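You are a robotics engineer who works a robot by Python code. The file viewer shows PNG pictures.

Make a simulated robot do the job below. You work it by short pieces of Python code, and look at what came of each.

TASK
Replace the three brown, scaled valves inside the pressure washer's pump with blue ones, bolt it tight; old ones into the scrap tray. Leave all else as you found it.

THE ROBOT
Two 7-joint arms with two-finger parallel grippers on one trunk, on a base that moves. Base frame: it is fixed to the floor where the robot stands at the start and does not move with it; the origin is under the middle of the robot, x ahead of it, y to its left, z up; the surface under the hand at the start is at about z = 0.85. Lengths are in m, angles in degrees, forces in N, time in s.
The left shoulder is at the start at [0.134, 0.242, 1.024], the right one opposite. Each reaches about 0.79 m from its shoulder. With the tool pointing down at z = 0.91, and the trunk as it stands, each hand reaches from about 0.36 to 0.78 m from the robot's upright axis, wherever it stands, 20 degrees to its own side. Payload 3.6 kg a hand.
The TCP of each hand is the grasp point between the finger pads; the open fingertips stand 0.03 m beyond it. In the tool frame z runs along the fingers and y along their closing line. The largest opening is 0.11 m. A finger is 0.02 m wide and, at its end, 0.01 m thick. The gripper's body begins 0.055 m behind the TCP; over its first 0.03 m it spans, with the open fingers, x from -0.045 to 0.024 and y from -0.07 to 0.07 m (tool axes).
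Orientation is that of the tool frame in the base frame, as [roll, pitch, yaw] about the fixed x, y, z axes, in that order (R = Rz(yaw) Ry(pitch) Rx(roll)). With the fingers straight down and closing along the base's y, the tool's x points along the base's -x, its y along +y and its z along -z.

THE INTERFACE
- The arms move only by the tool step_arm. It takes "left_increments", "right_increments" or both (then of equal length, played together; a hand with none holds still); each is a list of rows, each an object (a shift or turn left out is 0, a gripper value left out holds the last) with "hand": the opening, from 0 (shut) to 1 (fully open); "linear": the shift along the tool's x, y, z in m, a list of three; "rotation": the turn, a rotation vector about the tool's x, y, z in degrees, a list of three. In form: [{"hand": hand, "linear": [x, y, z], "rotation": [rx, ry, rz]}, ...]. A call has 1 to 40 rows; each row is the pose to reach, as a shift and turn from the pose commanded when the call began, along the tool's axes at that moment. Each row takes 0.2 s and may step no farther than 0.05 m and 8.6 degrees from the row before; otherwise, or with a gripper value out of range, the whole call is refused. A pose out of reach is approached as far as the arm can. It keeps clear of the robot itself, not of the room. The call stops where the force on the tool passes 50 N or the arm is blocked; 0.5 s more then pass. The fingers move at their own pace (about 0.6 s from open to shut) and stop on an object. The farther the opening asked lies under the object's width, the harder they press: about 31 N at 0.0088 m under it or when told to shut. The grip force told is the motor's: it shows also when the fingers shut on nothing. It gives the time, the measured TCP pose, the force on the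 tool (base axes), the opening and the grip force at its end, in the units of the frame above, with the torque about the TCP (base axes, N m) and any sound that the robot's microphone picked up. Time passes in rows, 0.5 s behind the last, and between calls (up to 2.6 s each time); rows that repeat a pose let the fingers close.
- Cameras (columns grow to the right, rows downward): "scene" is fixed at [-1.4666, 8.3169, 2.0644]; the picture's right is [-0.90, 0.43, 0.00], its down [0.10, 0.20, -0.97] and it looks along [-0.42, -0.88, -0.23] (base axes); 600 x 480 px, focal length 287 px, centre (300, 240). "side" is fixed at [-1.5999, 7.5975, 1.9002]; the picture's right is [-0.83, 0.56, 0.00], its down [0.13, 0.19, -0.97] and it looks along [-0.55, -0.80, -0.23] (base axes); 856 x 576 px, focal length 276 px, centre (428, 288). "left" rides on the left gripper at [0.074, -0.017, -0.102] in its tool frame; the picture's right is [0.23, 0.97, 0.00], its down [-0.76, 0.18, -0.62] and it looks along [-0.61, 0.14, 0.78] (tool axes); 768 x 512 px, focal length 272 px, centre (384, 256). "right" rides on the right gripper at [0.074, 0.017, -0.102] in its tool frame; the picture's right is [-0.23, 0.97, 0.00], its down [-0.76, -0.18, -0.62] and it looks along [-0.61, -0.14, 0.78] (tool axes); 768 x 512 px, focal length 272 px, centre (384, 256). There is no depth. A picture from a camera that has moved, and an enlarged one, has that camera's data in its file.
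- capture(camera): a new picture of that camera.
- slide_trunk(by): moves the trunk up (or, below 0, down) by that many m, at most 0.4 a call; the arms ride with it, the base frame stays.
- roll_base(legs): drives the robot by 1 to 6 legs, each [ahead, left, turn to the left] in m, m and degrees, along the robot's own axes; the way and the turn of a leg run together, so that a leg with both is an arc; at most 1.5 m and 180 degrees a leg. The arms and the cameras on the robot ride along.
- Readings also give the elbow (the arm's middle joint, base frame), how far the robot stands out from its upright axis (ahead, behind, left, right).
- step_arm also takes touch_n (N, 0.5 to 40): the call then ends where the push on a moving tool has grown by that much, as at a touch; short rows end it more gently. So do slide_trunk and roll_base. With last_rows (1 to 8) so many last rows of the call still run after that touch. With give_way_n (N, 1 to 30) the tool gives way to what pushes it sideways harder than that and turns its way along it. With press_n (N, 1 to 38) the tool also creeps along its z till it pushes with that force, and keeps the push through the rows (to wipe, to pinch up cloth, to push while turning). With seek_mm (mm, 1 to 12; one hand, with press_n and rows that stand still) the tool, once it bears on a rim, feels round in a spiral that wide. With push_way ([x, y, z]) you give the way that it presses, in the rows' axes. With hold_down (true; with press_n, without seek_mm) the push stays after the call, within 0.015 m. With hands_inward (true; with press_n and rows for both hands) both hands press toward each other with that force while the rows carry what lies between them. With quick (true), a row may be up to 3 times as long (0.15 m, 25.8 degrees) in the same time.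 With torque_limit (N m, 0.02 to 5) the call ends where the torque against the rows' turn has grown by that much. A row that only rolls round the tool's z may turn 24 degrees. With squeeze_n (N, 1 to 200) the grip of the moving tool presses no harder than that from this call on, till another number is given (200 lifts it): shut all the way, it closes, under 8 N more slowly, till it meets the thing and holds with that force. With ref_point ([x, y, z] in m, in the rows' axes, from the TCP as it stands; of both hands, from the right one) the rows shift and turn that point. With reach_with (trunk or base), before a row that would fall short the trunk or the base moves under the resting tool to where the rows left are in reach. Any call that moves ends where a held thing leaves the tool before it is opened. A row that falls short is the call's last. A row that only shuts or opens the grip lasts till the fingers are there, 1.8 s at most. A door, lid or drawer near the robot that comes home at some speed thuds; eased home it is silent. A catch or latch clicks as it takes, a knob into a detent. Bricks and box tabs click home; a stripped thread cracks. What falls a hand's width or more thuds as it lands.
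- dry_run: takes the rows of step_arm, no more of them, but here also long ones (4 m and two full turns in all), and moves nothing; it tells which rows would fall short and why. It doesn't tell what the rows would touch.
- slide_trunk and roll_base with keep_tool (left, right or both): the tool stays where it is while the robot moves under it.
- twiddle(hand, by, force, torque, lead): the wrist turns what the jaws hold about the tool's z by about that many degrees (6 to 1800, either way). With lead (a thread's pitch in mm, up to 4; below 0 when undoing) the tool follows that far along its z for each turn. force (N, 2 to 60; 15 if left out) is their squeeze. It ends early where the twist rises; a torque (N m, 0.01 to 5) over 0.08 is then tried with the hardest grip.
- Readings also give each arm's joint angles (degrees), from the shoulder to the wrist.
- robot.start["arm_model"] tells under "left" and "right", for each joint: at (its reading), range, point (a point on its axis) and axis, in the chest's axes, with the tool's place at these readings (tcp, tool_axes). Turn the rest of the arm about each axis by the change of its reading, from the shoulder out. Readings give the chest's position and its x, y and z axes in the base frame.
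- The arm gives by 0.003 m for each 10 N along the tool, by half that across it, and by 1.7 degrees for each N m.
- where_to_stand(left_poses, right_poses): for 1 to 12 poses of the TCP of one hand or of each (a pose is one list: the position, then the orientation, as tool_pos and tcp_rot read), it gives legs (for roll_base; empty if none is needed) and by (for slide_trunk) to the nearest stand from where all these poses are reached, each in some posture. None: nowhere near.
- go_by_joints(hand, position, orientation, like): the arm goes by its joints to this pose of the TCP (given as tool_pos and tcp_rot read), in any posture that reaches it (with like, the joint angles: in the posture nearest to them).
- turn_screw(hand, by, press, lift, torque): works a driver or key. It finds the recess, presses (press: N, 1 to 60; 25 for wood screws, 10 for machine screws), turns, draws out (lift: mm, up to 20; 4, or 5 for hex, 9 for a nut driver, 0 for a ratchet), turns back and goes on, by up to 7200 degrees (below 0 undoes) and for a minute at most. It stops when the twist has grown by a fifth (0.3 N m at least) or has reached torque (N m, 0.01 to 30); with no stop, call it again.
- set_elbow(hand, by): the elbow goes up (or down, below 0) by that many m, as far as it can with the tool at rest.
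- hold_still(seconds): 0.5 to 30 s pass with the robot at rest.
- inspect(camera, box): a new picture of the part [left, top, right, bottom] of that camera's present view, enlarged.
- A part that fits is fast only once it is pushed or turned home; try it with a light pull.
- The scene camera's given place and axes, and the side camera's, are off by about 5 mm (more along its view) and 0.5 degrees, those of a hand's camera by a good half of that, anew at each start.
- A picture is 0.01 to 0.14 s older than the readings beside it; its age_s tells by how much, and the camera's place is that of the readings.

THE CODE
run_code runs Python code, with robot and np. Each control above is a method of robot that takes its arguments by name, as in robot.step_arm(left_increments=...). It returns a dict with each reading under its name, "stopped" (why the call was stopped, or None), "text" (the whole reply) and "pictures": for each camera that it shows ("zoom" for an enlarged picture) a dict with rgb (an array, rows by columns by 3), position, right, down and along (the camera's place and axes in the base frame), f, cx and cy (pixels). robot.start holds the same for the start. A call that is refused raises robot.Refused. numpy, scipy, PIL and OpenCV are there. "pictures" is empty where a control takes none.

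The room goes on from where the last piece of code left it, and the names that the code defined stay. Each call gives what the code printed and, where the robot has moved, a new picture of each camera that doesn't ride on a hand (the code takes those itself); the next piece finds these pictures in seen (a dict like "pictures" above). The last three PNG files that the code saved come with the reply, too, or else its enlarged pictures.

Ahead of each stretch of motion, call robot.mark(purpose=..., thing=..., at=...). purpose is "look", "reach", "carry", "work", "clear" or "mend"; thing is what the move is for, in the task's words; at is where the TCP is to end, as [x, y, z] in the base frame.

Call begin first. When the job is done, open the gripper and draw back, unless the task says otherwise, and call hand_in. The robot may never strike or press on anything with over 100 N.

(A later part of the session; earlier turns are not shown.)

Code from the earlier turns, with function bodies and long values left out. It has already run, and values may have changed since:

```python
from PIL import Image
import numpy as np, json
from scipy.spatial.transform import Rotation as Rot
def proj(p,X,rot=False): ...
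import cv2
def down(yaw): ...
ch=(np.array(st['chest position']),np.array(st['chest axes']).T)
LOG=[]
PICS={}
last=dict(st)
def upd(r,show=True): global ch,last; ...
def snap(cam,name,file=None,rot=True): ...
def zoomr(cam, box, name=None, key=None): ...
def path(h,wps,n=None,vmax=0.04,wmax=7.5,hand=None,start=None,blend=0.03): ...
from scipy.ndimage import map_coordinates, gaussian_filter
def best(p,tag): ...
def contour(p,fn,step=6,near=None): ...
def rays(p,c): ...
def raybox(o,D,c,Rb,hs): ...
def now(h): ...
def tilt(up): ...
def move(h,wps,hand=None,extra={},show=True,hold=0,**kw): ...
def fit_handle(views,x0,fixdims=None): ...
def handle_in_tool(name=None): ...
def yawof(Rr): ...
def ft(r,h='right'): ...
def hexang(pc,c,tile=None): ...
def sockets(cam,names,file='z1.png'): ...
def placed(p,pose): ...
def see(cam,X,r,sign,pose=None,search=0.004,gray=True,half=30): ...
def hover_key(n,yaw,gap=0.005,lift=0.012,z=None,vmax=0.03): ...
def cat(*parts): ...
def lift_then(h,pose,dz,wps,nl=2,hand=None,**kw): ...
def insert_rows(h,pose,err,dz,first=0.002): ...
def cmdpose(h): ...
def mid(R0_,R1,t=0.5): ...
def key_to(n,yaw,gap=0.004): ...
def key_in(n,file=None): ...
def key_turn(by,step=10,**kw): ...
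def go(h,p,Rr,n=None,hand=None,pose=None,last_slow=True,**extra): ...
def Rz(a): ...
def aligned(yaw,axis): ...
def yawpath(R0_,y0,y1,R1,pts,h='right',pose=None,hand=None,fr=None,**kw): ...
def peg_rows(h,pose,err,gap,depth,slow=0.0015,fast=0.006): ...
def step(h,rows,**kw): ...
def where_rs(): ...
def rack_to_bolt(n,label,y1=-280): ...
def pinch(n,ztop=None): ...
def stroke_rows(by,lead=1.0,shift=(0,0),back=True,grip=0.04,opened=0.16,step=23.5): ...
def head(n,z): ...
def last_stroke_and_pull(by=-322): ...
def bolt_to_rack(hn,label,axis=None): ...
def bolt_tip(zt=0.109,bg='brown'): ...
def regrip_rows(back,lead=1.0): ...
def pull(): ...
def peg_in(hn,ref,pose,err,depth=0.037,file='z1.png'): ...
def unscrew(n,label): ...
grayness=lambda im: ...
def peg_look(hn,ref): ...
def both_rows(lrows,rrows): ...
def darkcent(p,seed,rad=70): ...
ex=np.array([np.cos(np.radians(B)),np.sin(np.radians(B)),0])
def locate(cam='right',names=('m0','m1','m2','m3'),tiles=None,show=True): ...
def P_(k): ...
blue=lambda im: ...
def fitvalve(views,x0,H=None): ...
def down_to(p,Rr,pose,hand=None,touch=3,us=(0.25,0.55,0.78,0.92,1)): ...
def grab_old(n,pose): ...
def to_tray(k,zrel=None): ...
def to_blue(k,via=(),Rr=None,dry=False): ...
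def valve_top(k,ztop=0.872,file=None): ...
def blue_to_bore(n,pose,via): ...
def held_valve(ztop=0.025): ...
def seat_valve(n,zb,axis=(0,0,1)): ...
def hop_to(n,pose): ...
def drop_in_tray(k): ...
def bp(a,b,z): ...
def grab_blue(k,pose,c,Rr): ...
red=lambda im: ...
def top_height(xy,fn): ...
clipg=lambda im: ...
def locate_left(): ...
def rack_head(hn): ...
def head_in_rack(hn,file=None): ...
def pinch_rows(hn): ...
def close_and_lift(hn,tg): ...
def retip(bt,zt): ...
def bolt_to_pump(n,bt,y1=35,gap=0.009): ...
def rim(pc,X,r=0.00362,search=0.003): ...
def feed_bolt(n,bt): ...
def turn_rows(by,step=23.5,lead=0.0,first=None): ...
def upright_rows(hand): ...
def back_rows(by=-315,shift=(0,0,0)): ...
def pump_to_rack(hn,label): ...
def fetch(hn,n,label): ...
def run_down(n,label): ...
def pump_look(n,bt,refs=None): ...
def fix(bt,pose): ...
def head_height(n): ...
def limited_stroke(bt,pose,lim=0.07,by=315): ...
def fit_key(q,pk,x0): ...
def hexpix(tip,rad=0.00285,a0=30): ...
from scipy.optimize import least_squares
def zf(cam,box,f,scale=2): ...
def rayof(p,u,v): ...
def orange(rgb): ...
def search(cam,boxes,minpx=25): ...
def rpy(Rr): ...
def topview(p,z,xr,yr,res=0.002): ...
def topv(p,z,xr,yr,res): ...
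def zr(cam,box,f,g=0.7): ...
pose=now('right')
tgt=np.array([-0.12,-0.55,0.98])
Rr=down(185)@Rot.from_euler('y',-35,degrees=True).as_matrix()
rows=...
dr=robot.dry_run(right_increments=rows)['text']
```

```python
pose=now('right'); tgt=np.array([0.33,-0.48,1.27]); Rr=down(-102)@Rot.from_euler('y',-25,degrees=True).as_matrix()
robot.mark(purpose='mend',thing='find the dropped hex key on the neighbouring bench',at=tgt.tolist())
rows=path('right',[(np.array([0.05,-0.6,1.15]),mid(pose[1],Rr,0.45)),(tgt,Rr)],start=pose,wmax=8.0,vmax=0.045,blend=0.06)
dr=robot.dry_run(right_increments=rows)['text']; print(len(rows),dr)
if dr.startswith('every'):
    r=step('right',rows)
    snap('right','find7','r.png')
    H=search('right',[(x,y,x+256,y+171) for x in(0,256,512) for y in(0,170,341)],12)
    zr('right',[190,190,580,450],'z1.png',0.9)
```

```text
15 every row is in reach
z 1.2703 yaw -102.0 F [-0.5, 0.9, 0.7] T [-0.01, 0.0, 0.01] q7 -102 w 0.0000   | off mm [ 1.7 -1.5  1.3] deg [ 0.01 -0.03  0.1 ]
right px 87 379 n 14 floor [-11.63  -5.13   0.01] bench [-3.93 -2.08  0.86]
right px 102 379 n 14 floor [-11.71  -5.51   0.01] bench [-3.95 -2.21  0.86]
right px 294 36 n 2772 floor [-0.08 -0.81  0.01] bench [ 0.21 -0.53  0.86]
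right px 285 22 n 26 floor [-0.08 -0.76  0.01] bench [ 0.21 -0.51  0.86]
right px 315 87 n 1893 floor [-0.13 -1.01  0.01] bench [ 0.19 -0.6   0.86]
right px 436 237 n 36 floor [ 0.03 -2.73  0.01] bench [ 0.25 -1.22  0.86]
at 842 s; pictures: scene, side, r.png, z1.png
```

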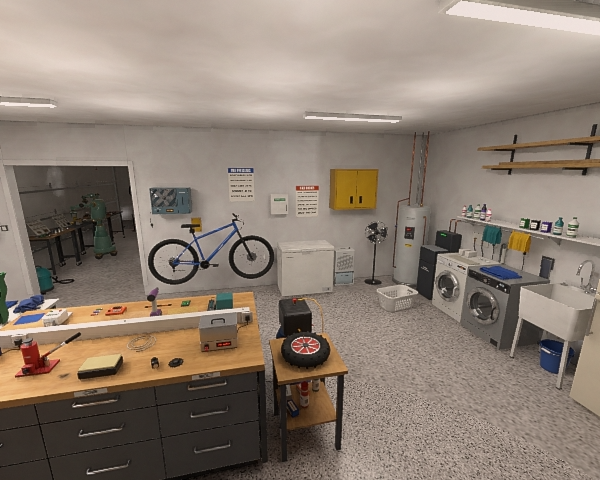

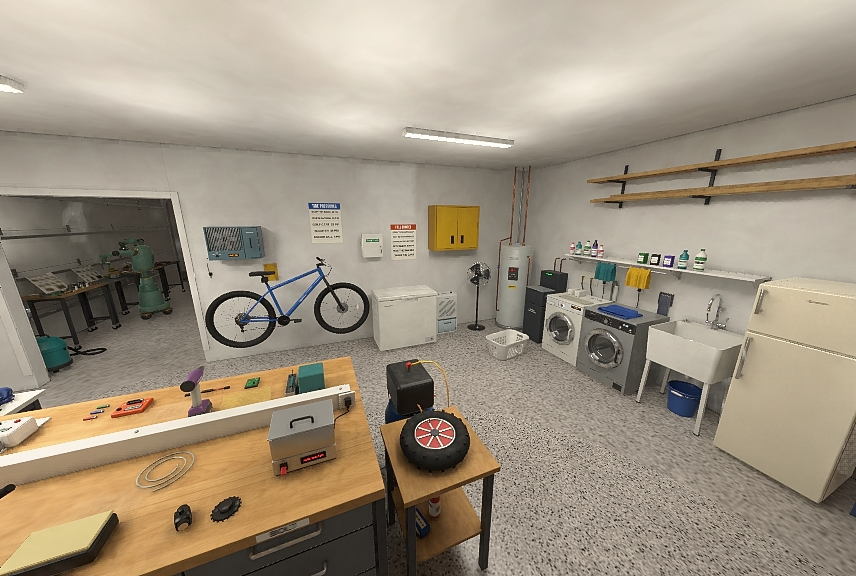

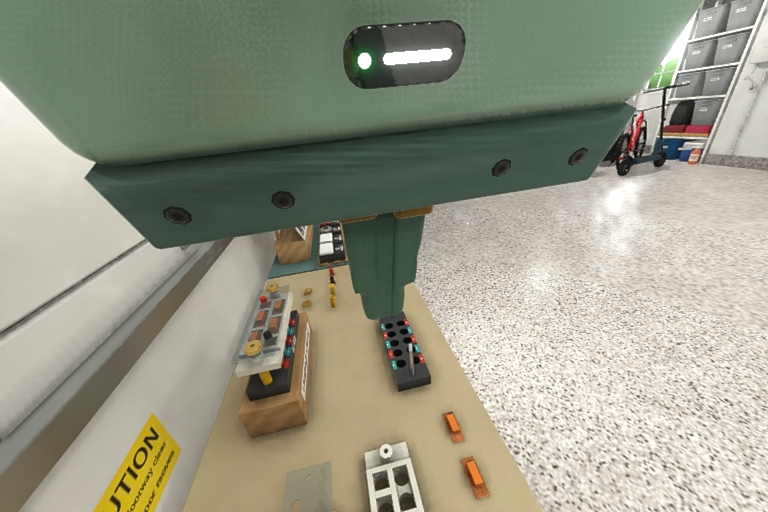

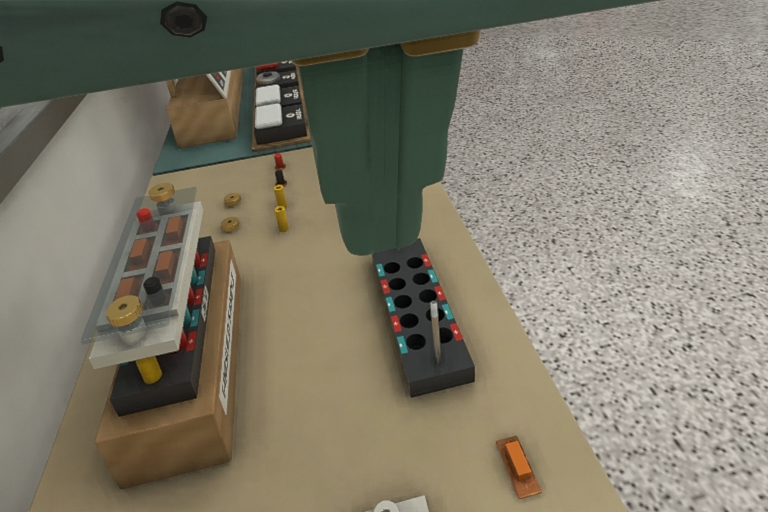

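```python
out=[]
for cam in('scene','side'):
    a=np.asarray(robot.start['pictures'][cam]['rgb']).astype(float)
    b=np.mean([np.asarray(robot.capture(camera=cam)['pictures'][cam]['rgb']).astype(float) for k in range(3)],0)
    b*=a.mean((0,1))/b.mean((0,1))
    d=gaussian_filter(b-a,(0.8,0.8,0)); o=np.clip(128+4*d,0,255).astype(np.uint8); out.append(o)
Image.fromarray(cv2.resize(out[0],None,fx=2,fy=2)).save('z1.png'); Image.fromarray(cv2.resize(out[1],None,fx=1.6,fy=1.6)).save('z2.png')
zf('side',[0,190,190,318],'z3.png',2);
```

```text
at 842 s; pictures: z1.png, z2.png, z3.png
```

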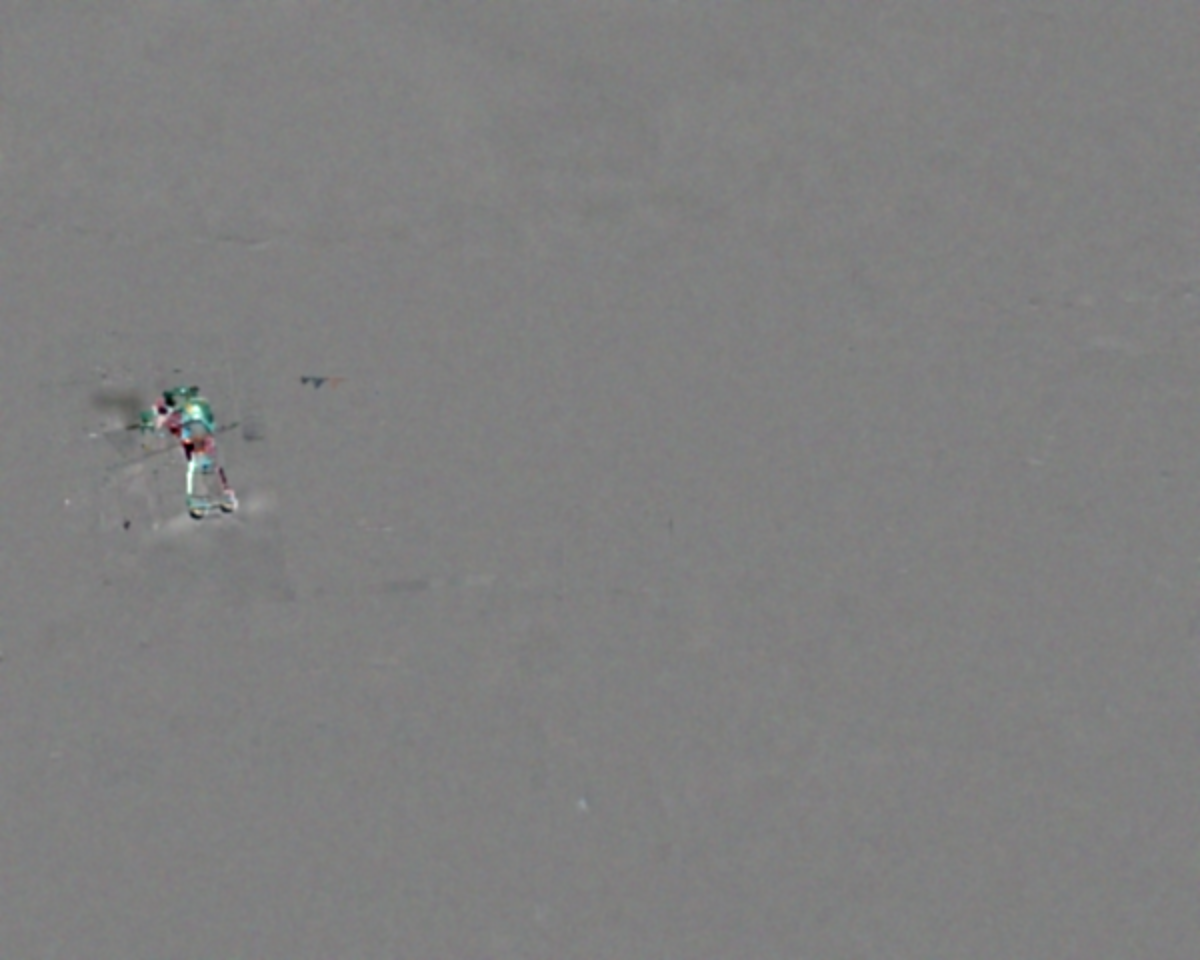

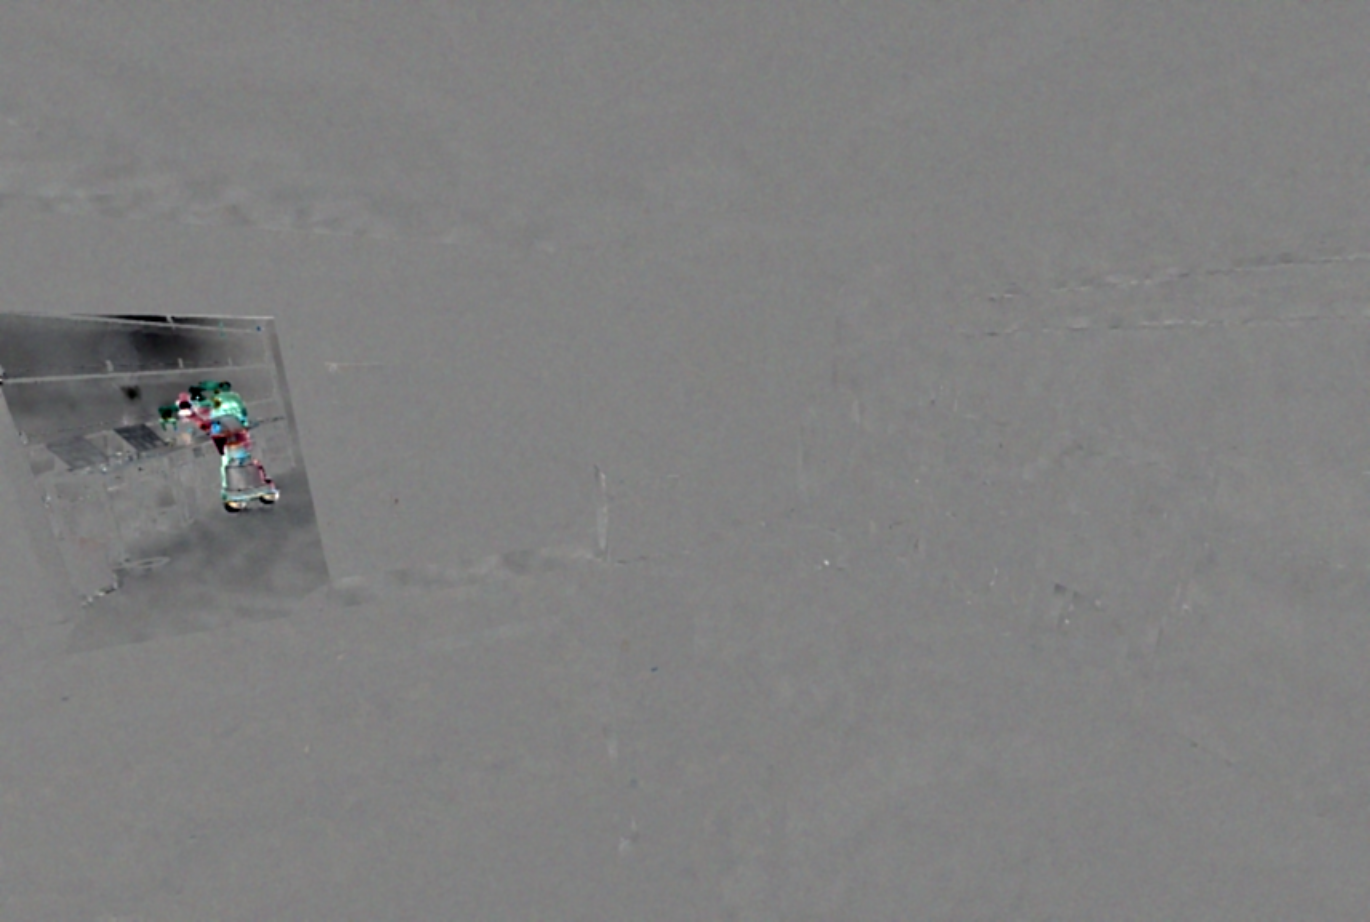

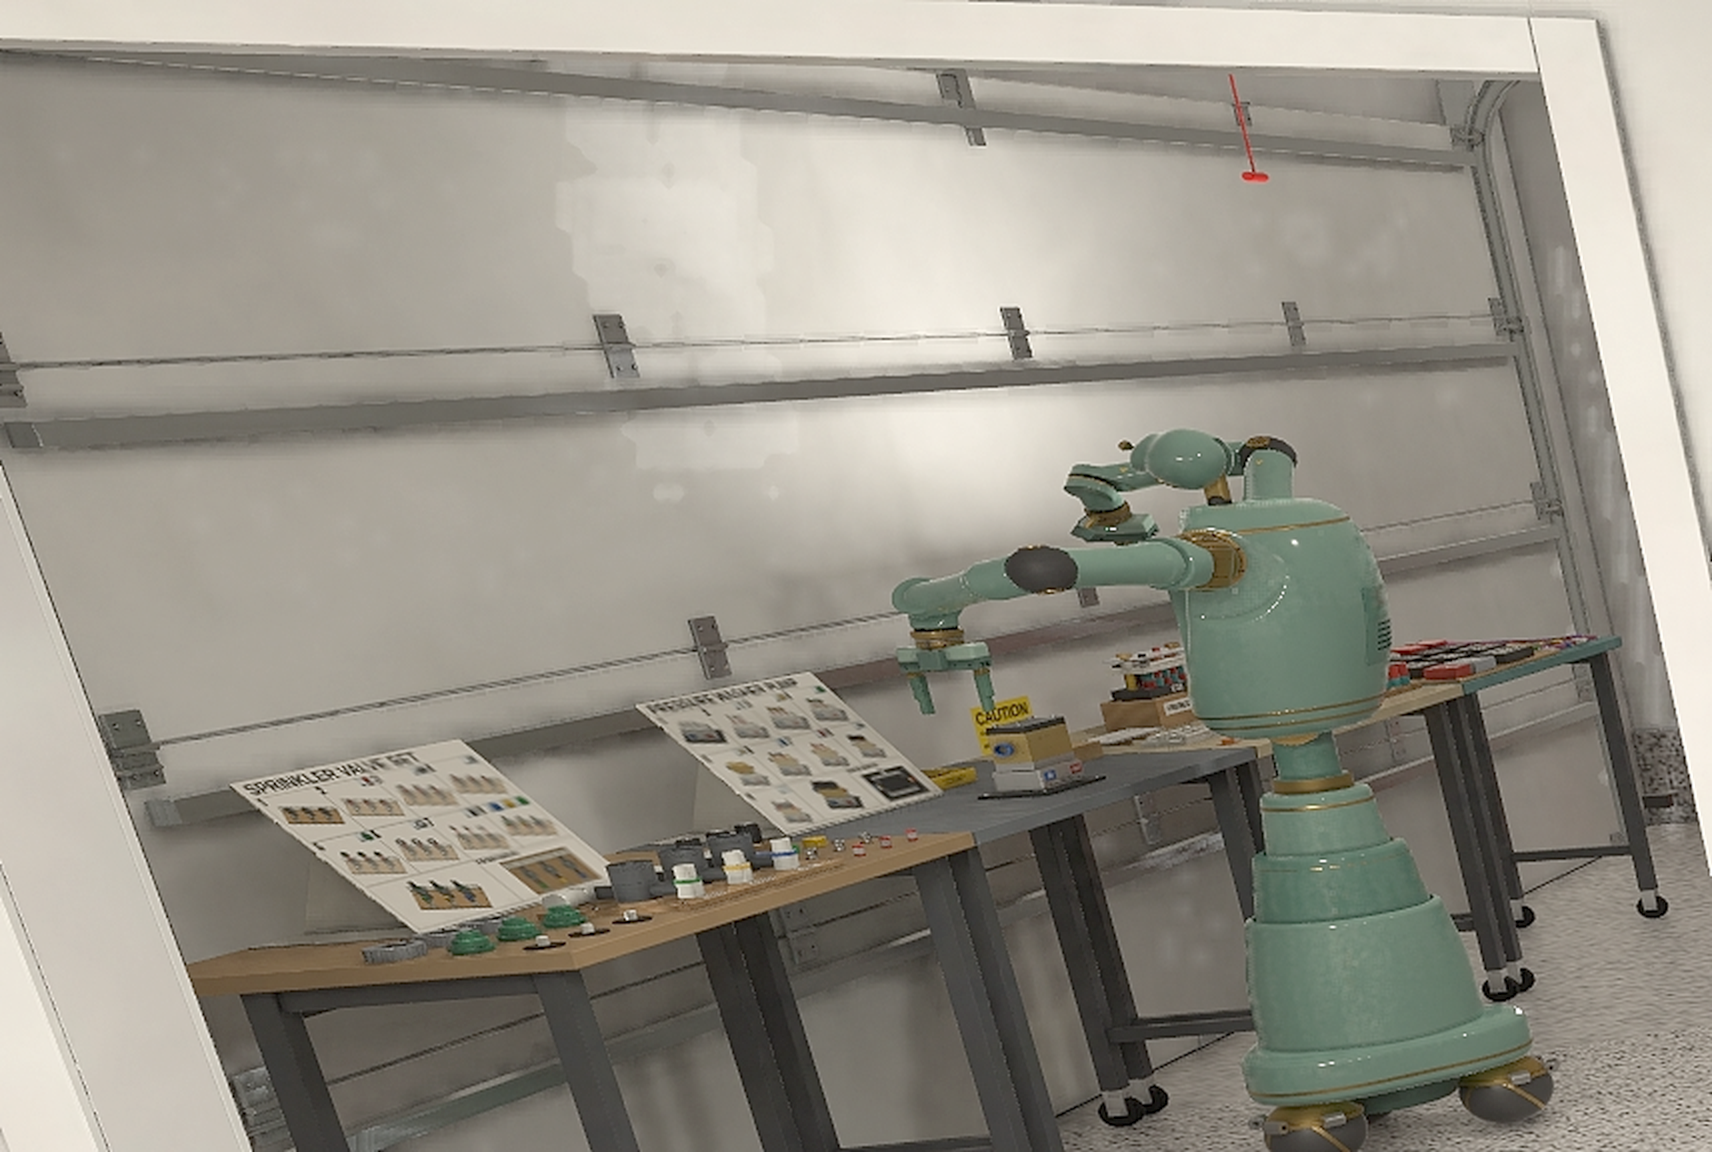

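```python
pose=now('right'); Rr=down(78)@Rot.from_euler('y',-32,degrees=True).as_matrix()
for tgt in ([0.66,-0.05,1.19],[0.63,-0.06,1.2],[0.6,-0.06,1.2]):
    tgt=np.array(tgt)
    rows=path('right',[(np.array([0.48,-0.3,1.22]),down(168)),(tgt,Rr)],start=pose,wmax=8.0,vmax=0.045,blend=0.06)
    dr=robot.dry_run(right_increments=rows)['text']; print(tgt,len(rows),dr)
    if dr.startswith('every'):
        robot.mark(purpose='mend',thing='find the dropped hex key behind the instruction sheet',at=tgt.tolist())
        r=step('right',rows)
        snap('right','find8','r.png')
        H=search('right',[(x,y,x+256,y+171) for x in(0,256,512) for y in(0,170,341)],12)
        zr('right',[380,170,650,350],'z1.png',0.8); zr('right',[170,190,410,350],'z2.png',0.8)
        break
```

```text
[ 0.66 -0.05  1.19] 25 right hand would fall short: row 20, 21, 22, 23, 24, 25 (row 20: joint 1, 2 at its end (1 is at the shoulder); short by 0.01 m and 3.0 degrees; another posture of the arm reaches the last pose; with reach_with the robot looks for a place from which the rows are in reach)
[ 0.63 -0.06  1.2 ] 25 right hand would fall short: row 22, 23, 24, 25 (row 22: joint 1, 2 at its end (1 is at the shoulder); short by 0.014 m and 4.0 degrees; another posture of the arm reaches the last pose; with reach_with the robot looks for a place from which the rows are in reach)
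[ 0.6  -0.06  1.2 ] 25 right hand would fall short: row 25 (row 25: joint 1, 2 at its end (1 is at the shoulder); short by 0.01 m and 358.0 degrees; another posture of the arm reaches the last pose; with reach_with the robot looks for a place from which the rows are in reach)
at 842 s; pictures: scene, side
```

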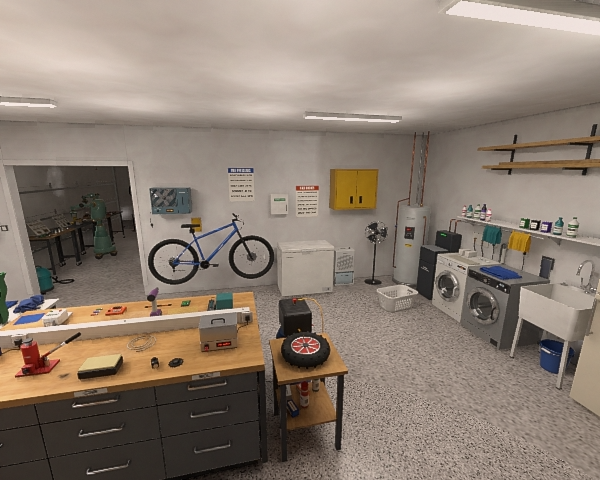

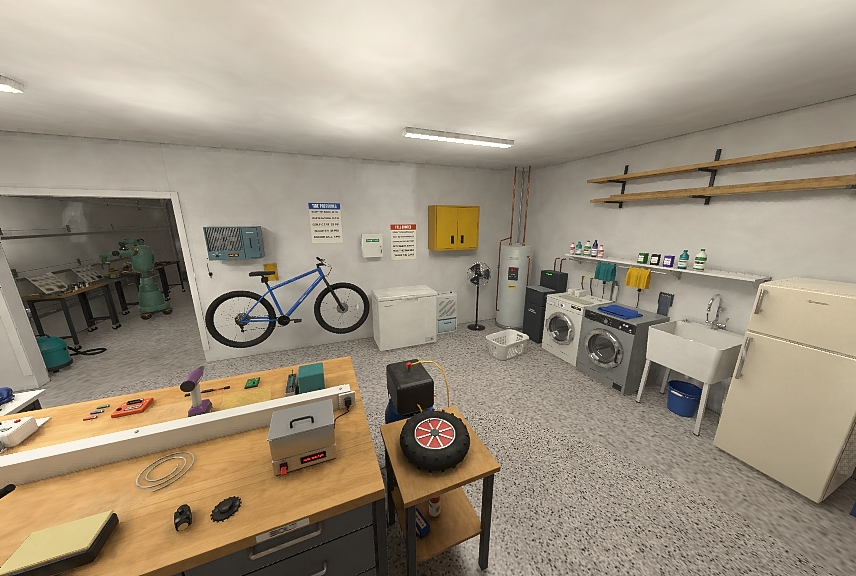

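```python
for l in LOG[-9:]:
    if 'right_joint angles' in l: print(l['right_tool_pos'],l['right_joint angles'],l['right_elbow'])
pose=now('right')
for tilt,tgt in ((32,[0.62,-0.12,1.17]),(32,[0.6,-0.15,1.17]),(25,[0.58,-0.1,1.17]),(35,[0.62,-0.2,1.17])):
    tgt=np.array(tgt); Rr=down(78)@Rot.from_euler('y',-tilt,degrees=True).as_matrix()
    rows=path('right',[(np.array([0.48,-0.33,1.17]),down(168)),(tgt,Rr)],start=pose,wmax=8.0,vmax=0.045,blend=0.06)
    print(tgt,len(rows),robot.dry_run(right_increments=rows)['text'])
```

```text
[0.4096, 0.1366, 1.1144] [99.9, 5.9, -100.1, 95.3, -113.4, 96.6, 78.1] [0.3719, -0.1431, 1.3488]
[0.3613, -0.0013, 1.2199] [119.3, 32.8, -100.3, 121.8, -99.2, 98.7, -14.6] [0.3132, -0.2859, 1.4346]
[0.0169, -0.0008, 1.2207] [119.3, 32.7, -100.3, 121.7, -99.2, 98.8, -14.4] [-0.03, -0.2867, 1.438]
[0.354, 0.0018, 1.2194] [119.3, 32.7, -100.3, 121.7, -99.2, 98.8, -14.5] [0.306, -0.284, 1.4378]
[0.4806, -0.1298, 1.1303] [97.1, 52.7, -95.4, 102.6, -109.2, 91.7, 121.9] [0.2665, -0.3692, 1.3331]
[0.4998, -0.3313, 1.131] [104.4, 62.5, -106.1, 83.4, -115.7, 101.9, 78.5] [0.2237, -0.4037, 1.3427]
[-0.0204, -0.5232, 0.821] [115.5, 139.6, -146.5, 80.1, -118.4, 55.2, 70.0] [-0.1489, -0.3553, 1.208]
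[-0.119, -0.5497, 0.979] [64.2, 124.7, -127.2, 96.3, -119.6, 67.4, -45.5] [-0.0981, -0.4116, 1.3793]
[0.3321, -0.4821, 1.2703] [9.9, 123.8, -13.4, 104.5, -114.6, 103.8, -102.0] [0.0616, -0.4018, 1.4913]
[ 0.62 -0.12  1.17] 25 right hand would fall short: row 24, 25 (row 24: joint 1, 2 at its end (1 is at the shoulder); short by 0.011 m and 4.0 degrees; another posture of the arm reaches the last pose; with reach_with the robot looks for a place from which the rows are in reach)
[ 0.6  -0.15  1.17] 25 right hand would fall short: row 25 (row 25: joint 1, 2 at its end (1 is at the shoulder); short by 0.007 m and 344.0 degrees; another posture of the arm reaches the last pose; with reach_with the robot looks for a place from which the rows are in reach)
[ 0.58 -0.1   1.17] 25 right hand would fall short: row 25 (row 25: joint 1, 2 at its end (1 is at the shoulder); short by 0.009 m and 342.0 degrees; another posture of the arm reaches the last pose; with reach_with the robot looks for a place from which the rows are in reach)
[ 0.62 -0.2   1.17] 25 right hand would fall short: row 25 (row 25: joint 1, 2 at its end (1 is at the shoulder); short by 0.007 m and 355.0 degrees; another posture of the arm reaches the last pose; with reach_with the robot looks for a place from which the rows are in reach)
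at 842 s; pictures: scene, side
```

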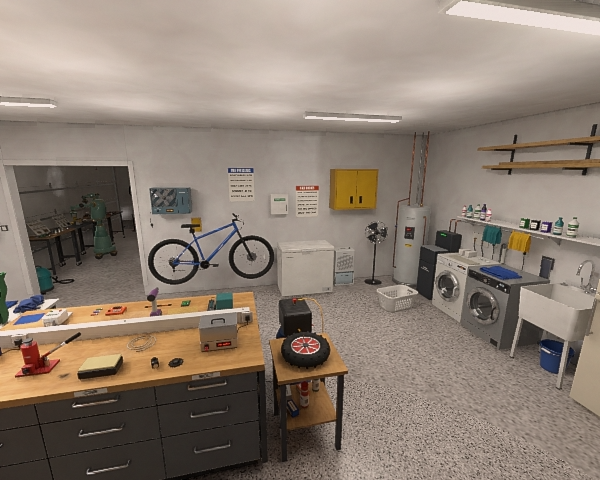

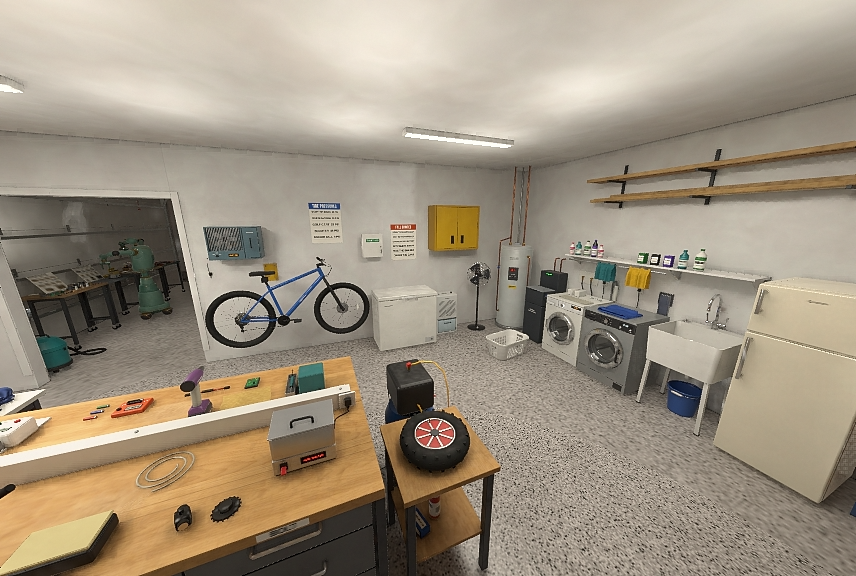

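```python
def FK(h,q,chest=None):
    m=robot.start['arm_model'][h]; cp,cR=chest or ch
    R_=np.eye(3); t=np.zeros(3); pts=[]
    for i in range(7):
        a=np.array(m['axis'][i]); p=np.array(m['point'][i]); pts.append(R_@p+t)
        Ri=Rot.from_rotvec(a/np.linalg.norm(a)*np.radians(q[i]-m['at'][i])).as_matrix()
        t=R_@(p-Ri@p)+t; R_=R_@Ri
    T=R_@np.array(m['tcp'])+t; Rt=R_@np.array(m['tool_axes']).T
    return cp+cR@T,cR@Rt,np.array([cp+cR@p for p in pts])
def IK(h,P,Rr,q0,chest=None,w=1e-4):
    rg=np.array(robot.start['arm_model'][h]['range'])
    def f(q):
        T,Rt,_=FK(h,q,chest); return np.r_[T-P,0.2*Rot.from_matrix(Rt@Rr.T).as_rotvec(),w*np.radians(q-np.array(q0))*10]
    s=least_squares(f,np.clip(q0,rg[:,0]+0.1,rg[:,1]-0.1),bounds=(rg[:,0],rg[:,1])); return s.x,np.linalg.norm(s.fun[:6])
q0=np.array(last['right_joint angles']); print(FK('right',q0)[0],last['right_tool_pos'])
tgt=np.array([0.60,-0.12,1.2]); Rr=down(78)@Rot.from_euler('y',-32,degrees=True).as_matrix()
q1,e=IK('right',tgt,Rr,[95,55,-95,80,-110,90,120]); print(q1,e)
for u in np.linspace(0,1,11):
    T,Rt,pts=FK('right',q0+(q1-q0)*u); cam=T+Rt@[0.10,0.017,-0.11]
    print(round(u,1),np.round(T,2),'ex tcp %.2f cam %.2f'%(T@ex,cam@ex),'z',np.round(Rt[:,2],2),'elbow',np.round(pts[3],2))
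```

```text
[ 0.3308 -0.4828  1.2731] [0.3321, -0.4821, 1.2703]
[ 94.0543  40.1437 -83.6503  66.3985 -94.1336  91.6706  99.6884] 7.06553493865786e-06
0.0 [ 0.33 -0.48  1.27] ex tcp 0.43 cam 0.44 z [-0.09 -0.41 -0.91] elbow [ 0.06 -0.4   1.49]
0.1 [ 0.33 -0.49  1.24] ex tcp 0.42 cam 0.48 z [-0.04 -0.24 -0.97] elbow [ 0.05 -0.43  1.45]
0.2 [ 0.34 -0.49  1.2 ] ex tcp 0.43 cam 0.52 z [ 0.02 -0.07 -1.  ] elbow [ 0.05 -0.44  1.4 ]
0.3 [ 0.36 -0.47  1.16] ex tcp 0.45 cam 0.54 z [ 0.08  0.09 -0.99] elbow [ 0.06 -0.45  1.36]
0.4 [ 0.39 -0.44  1.13] ex tcp 0.48 cam 0.57 z [ 0.12  0.23 -0.97] elbow [ 0.08 -0.45  1.32]
0.5 [ 0.43 -0.4   1.12] ex tcp 0.51 cam 0.59 z [ 0.14  0.35 -0.92] elbow [ 0.12 -0.45  1.29]
0.6 [ 0.47 -0.35  1.11] ex tcp 0.54 cam 0.61 z [ 0.15  0.45 -0.88] elbow [ 0.16 -0.43  1.27]
0.7 [ 0.51 -0.29  1.12] ex tcp 0.56 cam 0.62 z [ 0.14  0.51 -0.85] elbow [ 0.2  -0.41  1.27]
0.8 [ 0.55 -0.23  1.14] ex tcp 0.59 cam 0.62 z [ 0.12  0.55 -0.83] elbow [ 0.24 -0.39  1.28]
0.9 [ 0.58 -0.18  1.16] ex tcp 0.60 cam 0.61 z [ 0.11  0.55 -0.83] elbow [ 0.28 -0.36  1.3 ]
1.0 [ 0.6  -0.12  1.2 ] ex tcp 0.61 cam 0.60 z [ 0.11  0.52 -0.85] elbow [ 0.31 -0.32  1.33]
at 842 s; pictures: none, as the robot has not moved
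```

```python
robot.mark(purpose='mend',thing='find the dropped hex key behind the instruction sheet',at=tgt.tolist())
r=upd(robot.go_by_joints(hand='right',position=tgt.tolist(),orientation=rpy(Rr),like=q1.tolist()),False); print(ft(r),r['right_joint angles'],r['right_tool_pos'])
snap('right','find8','r.png')
H=search('right',[(x,y,x+256,y+171) for x in(0,256,512) for y in(0,170,341)],12)
zr('right',[380,170,650,350],'z1.png',0.8); zr('right',[170,190,410,350],'z2.png',0.8);
```

```text
z 1.2003 yaw 77.8 F [0.5, 0.0, -0.2] T [0.04, 0.0, 0.01] q7 100 w 0.0000   [94.6, 40.5, -83.5, 67.0, -94.3, 92.0, 100.2] [0.5996, -0.1198, 1.2003]
right px 426 110 n 12 floor [0.65 0.97 0.01] bench [0.59 0.15 0.86]
right px 591 15 n 19 floor [-0.1   0.85  0.01] bench [0.35 0.11 0.86]
right px 596 22 n 90 floor [-0.13  0.89  0.01] bench [0.34 0.12 0.86]
right px 764 163 n 76 floor [-2.    3.12  0.01] bench [-0.25  0.82  0.86]
right px 764 179 n 95 floor [-2.27  3.58  0.01] bench [-0.33  0.97  0.86]
at 846 s; pictures: scene, side, r.png, z1.png, z2.png
```

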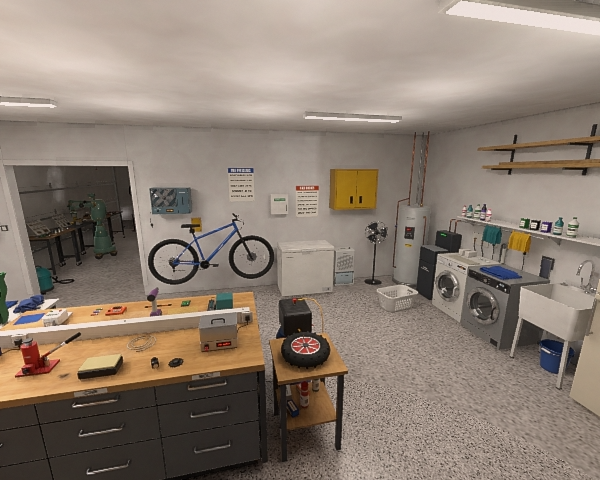

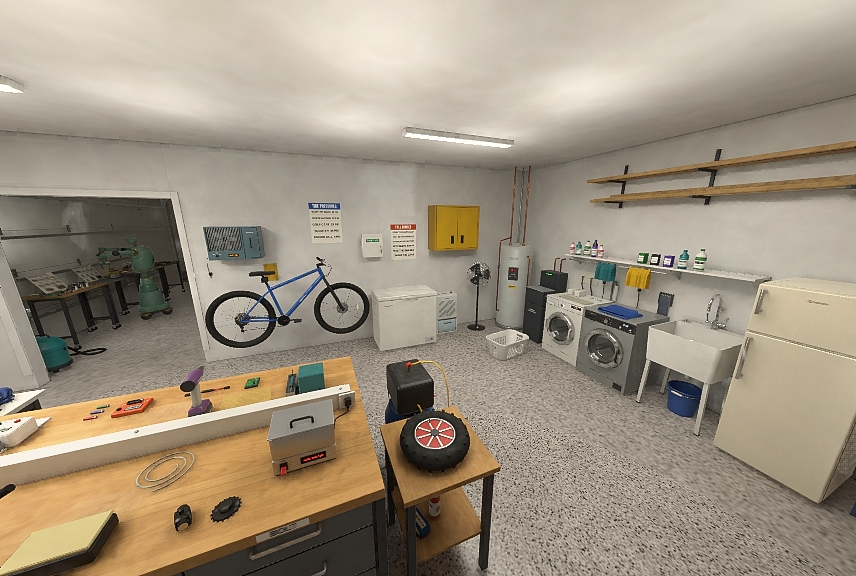

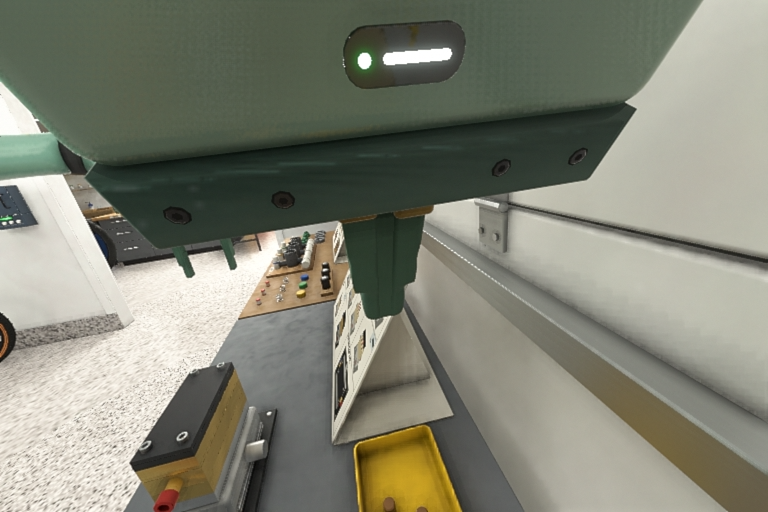

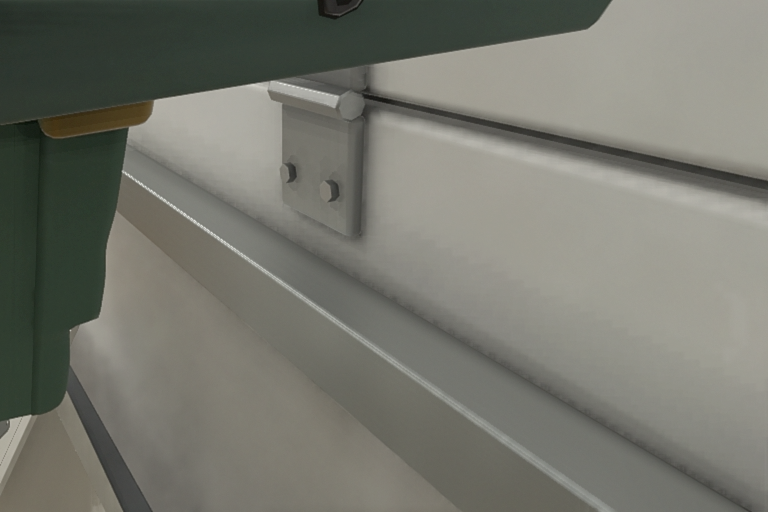

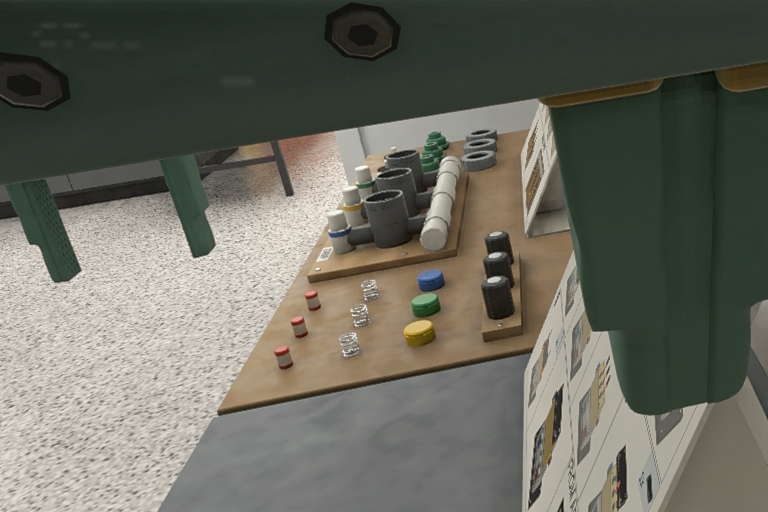

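```python
def ok(P,Rr):
    w=robot.where_to_stand(right_poses=[list(P)+rpy(Rr)]); return w['legs'] is not None, w
for z in (0.4,0.3,0.2,0.15,0.12,0.1,0.08,0.06,0.04):
    o,w=ok([-0.6,-0.6,z],down(180)); print(z,o,w['text'].replace('\n',' '))
PICS['sd']=robot.inspect(camera='side',box=[40,280,183,376])['pictures']['zoom']
PICS['sc']=robot.inspect(camera='scene',box=[30,222,140,310])['pictures']['zoom']
ims=[topv(PICS[k],0,(-0.8,1.4),(-2,2),0.006) for k in('find2','find2l','find5','find7','sd','sc')]
Image.fromarray(np.vstack([np.hstack(ims[i:i+2]) for i in (0,2,4)])).save('z1.png')
```

```text
0.4 True legs: [[-0.525, -0.225, 0.0]] by: -0.4
0.3 True legs: [[-0.6, -0.375, 0.0]] by: -0.4
0.2 True legs: [[-0.675, -0.375, 0.0], [0.0, 0.0, -15.0]] by: -0.4
0.15 True legs: [[-0.825, -0.45, 0.0]] by: -0.4
0.12 False legs: None by: None
0.1 False legs: None by: None
0.08 False legs: None by: None
0.06 False legs: None by: None
0.04 False legs: None by: None
at 846 s; pictures: scene, side, z1.png
```

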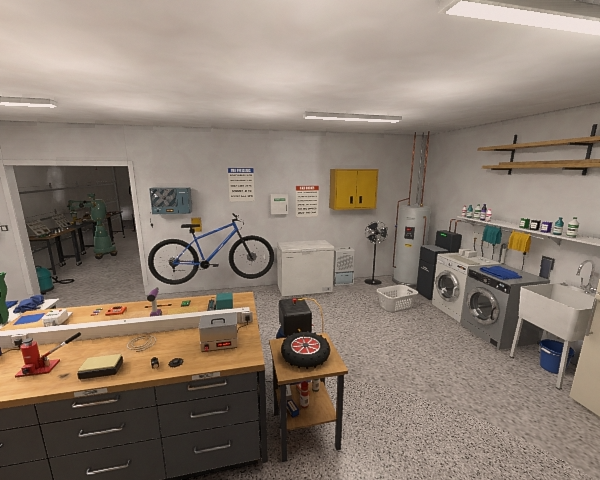

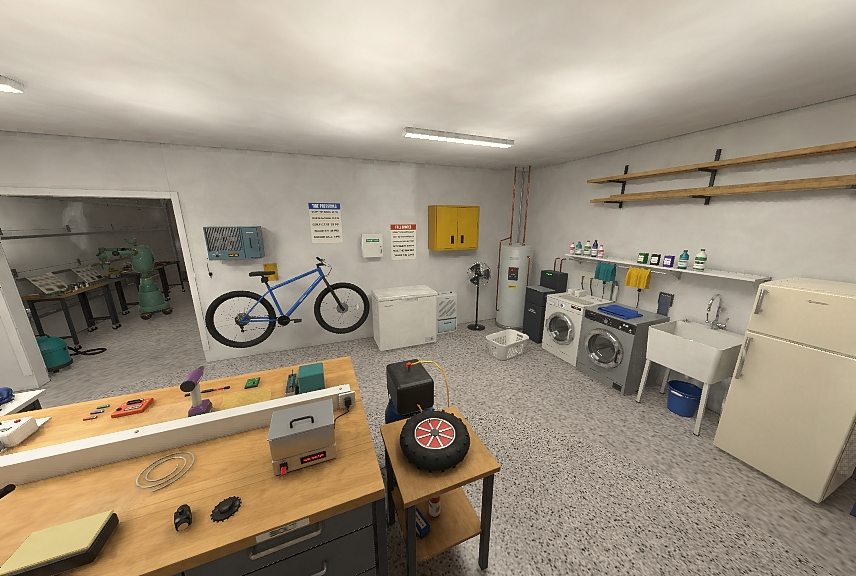

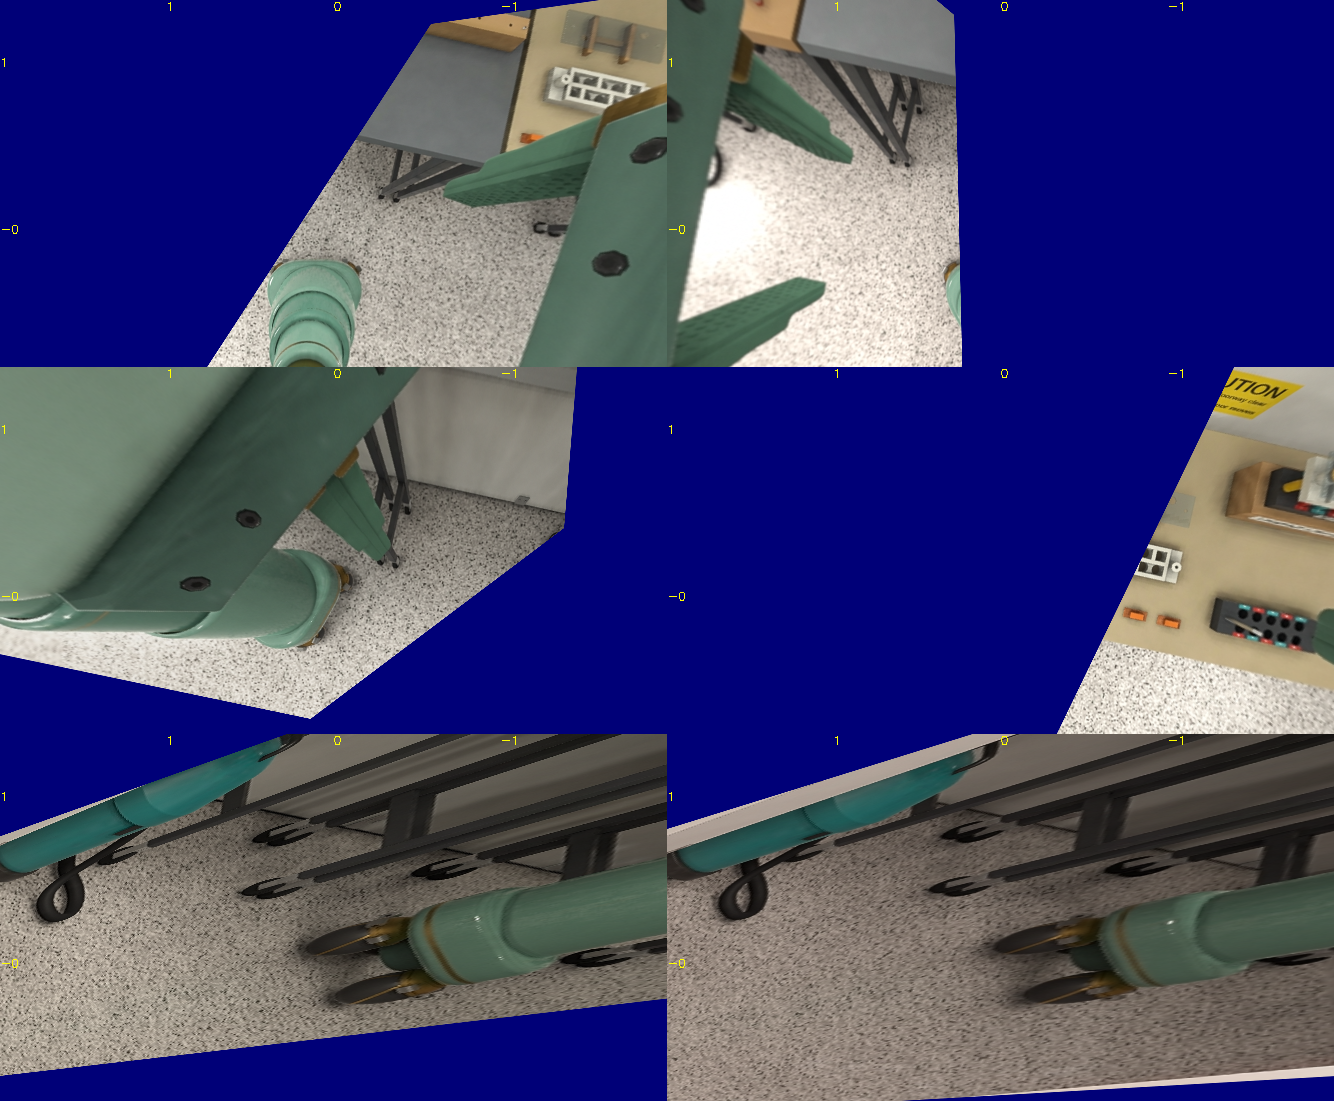

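```python
pose=now('left'); tgt=np.array([0.16,0.60,1.0]); Rr=down(-35)
rows=path('left',[(np.array([0.27,0.54,1.07]),mid(pose[1],Rr,0.55)),(tgt,Rr)],start=pose,wmax=8.0,vmax=0.045,blend=0.06,hand=1.0)
dr=robot.dry_run(left_increments=rows)['text']; print(len(rows),dr)
if dr.startswith('every'):
    robot.mark(purpose='mend',thing='find the dropped hex key under the bench',at=tgt.tolist())
    r=step('left',rows); print(r['left_joint angles'])
    snap('left','find9','l.png')
    H=search('left',[(x,y,x+256,y+171) for x in(0,256,512) for y in(0,170,341)],12)
    zr('left',[230,180,530,380],'z1.png',0.9)
```

```text
16 every row is in reach
z 0.9992 yaw -35.0 F [-0.3, 0.7, 0.0] T [0.0, 0.0, 0.01] q7 -171 w 0.1100   | off mm [-1.3  0.4 -1.1] deg [ 0.   -0.36 -0.08]
[-14.4, 127.1, -58.0, 129.9, -120.3, 10.7, -171.1]
left px 276 245 n 349 floor [ 0.64 -0.17  0.01] bench [0.21 0.45 0.86]
left px 494 322 n 13 floor [1.68 0.76 0.01] bench [0.44 0.66 0.86]
left px 599 311 n 37 floor [1.81 1.37 0.01] bench [0.47 0.79 0.86]
at 850 s; pictures: scene, side, l.png, z1.png
```

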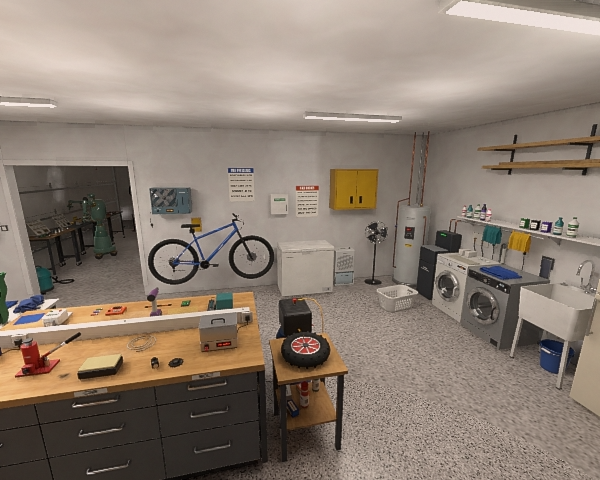

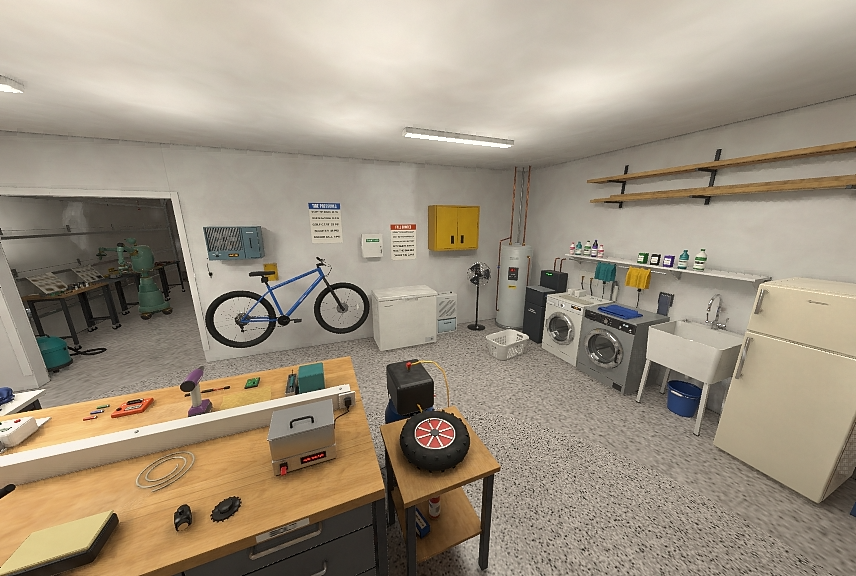

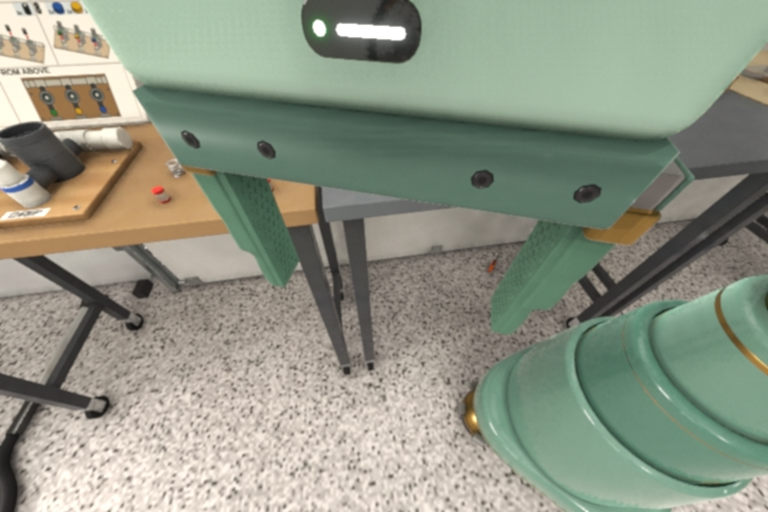

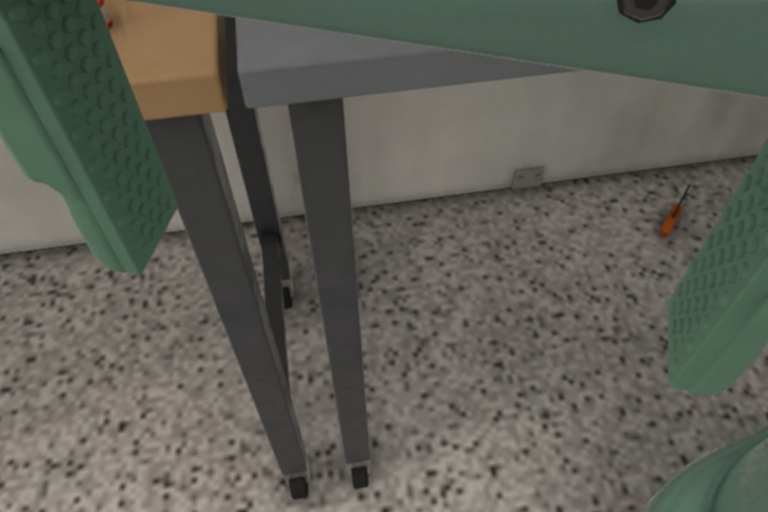

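```python
pk=zr('left',[462,245,522,285],'z1.png',0.8)
p=zr('left',[430,225,558,310],'z2.png',0.8)
print(pk['position'],pk['f'])
for X in ([0.64,-0.17,0.0],[0.64,-0.17,0.12]):
    u,v=proj(pk,np.array(X)); print(X,768-u,512-v)
for cam in('scene','side'):
    pf=robot.capture(camera=cam)['pictures'][cam]; print(cam,proj(pf,np.array([0.64,-0.17,0.02])))
```

```text
[0.0874 0.6288 1.1006] 3480.0
[0.64, -0.17, 0.0] 370.3721085235338 289.5919219616679
[0.64, -0.17, 0.12] 470.11212527528323 94.4118877914326
scene (np.float64(75.46856946073243), np.float64(258.9795596404664))
side (np.float64(114.04619521982147), np.float64(318.9957644534851))
at 850 s; pictures: z1.png, z2.png
```

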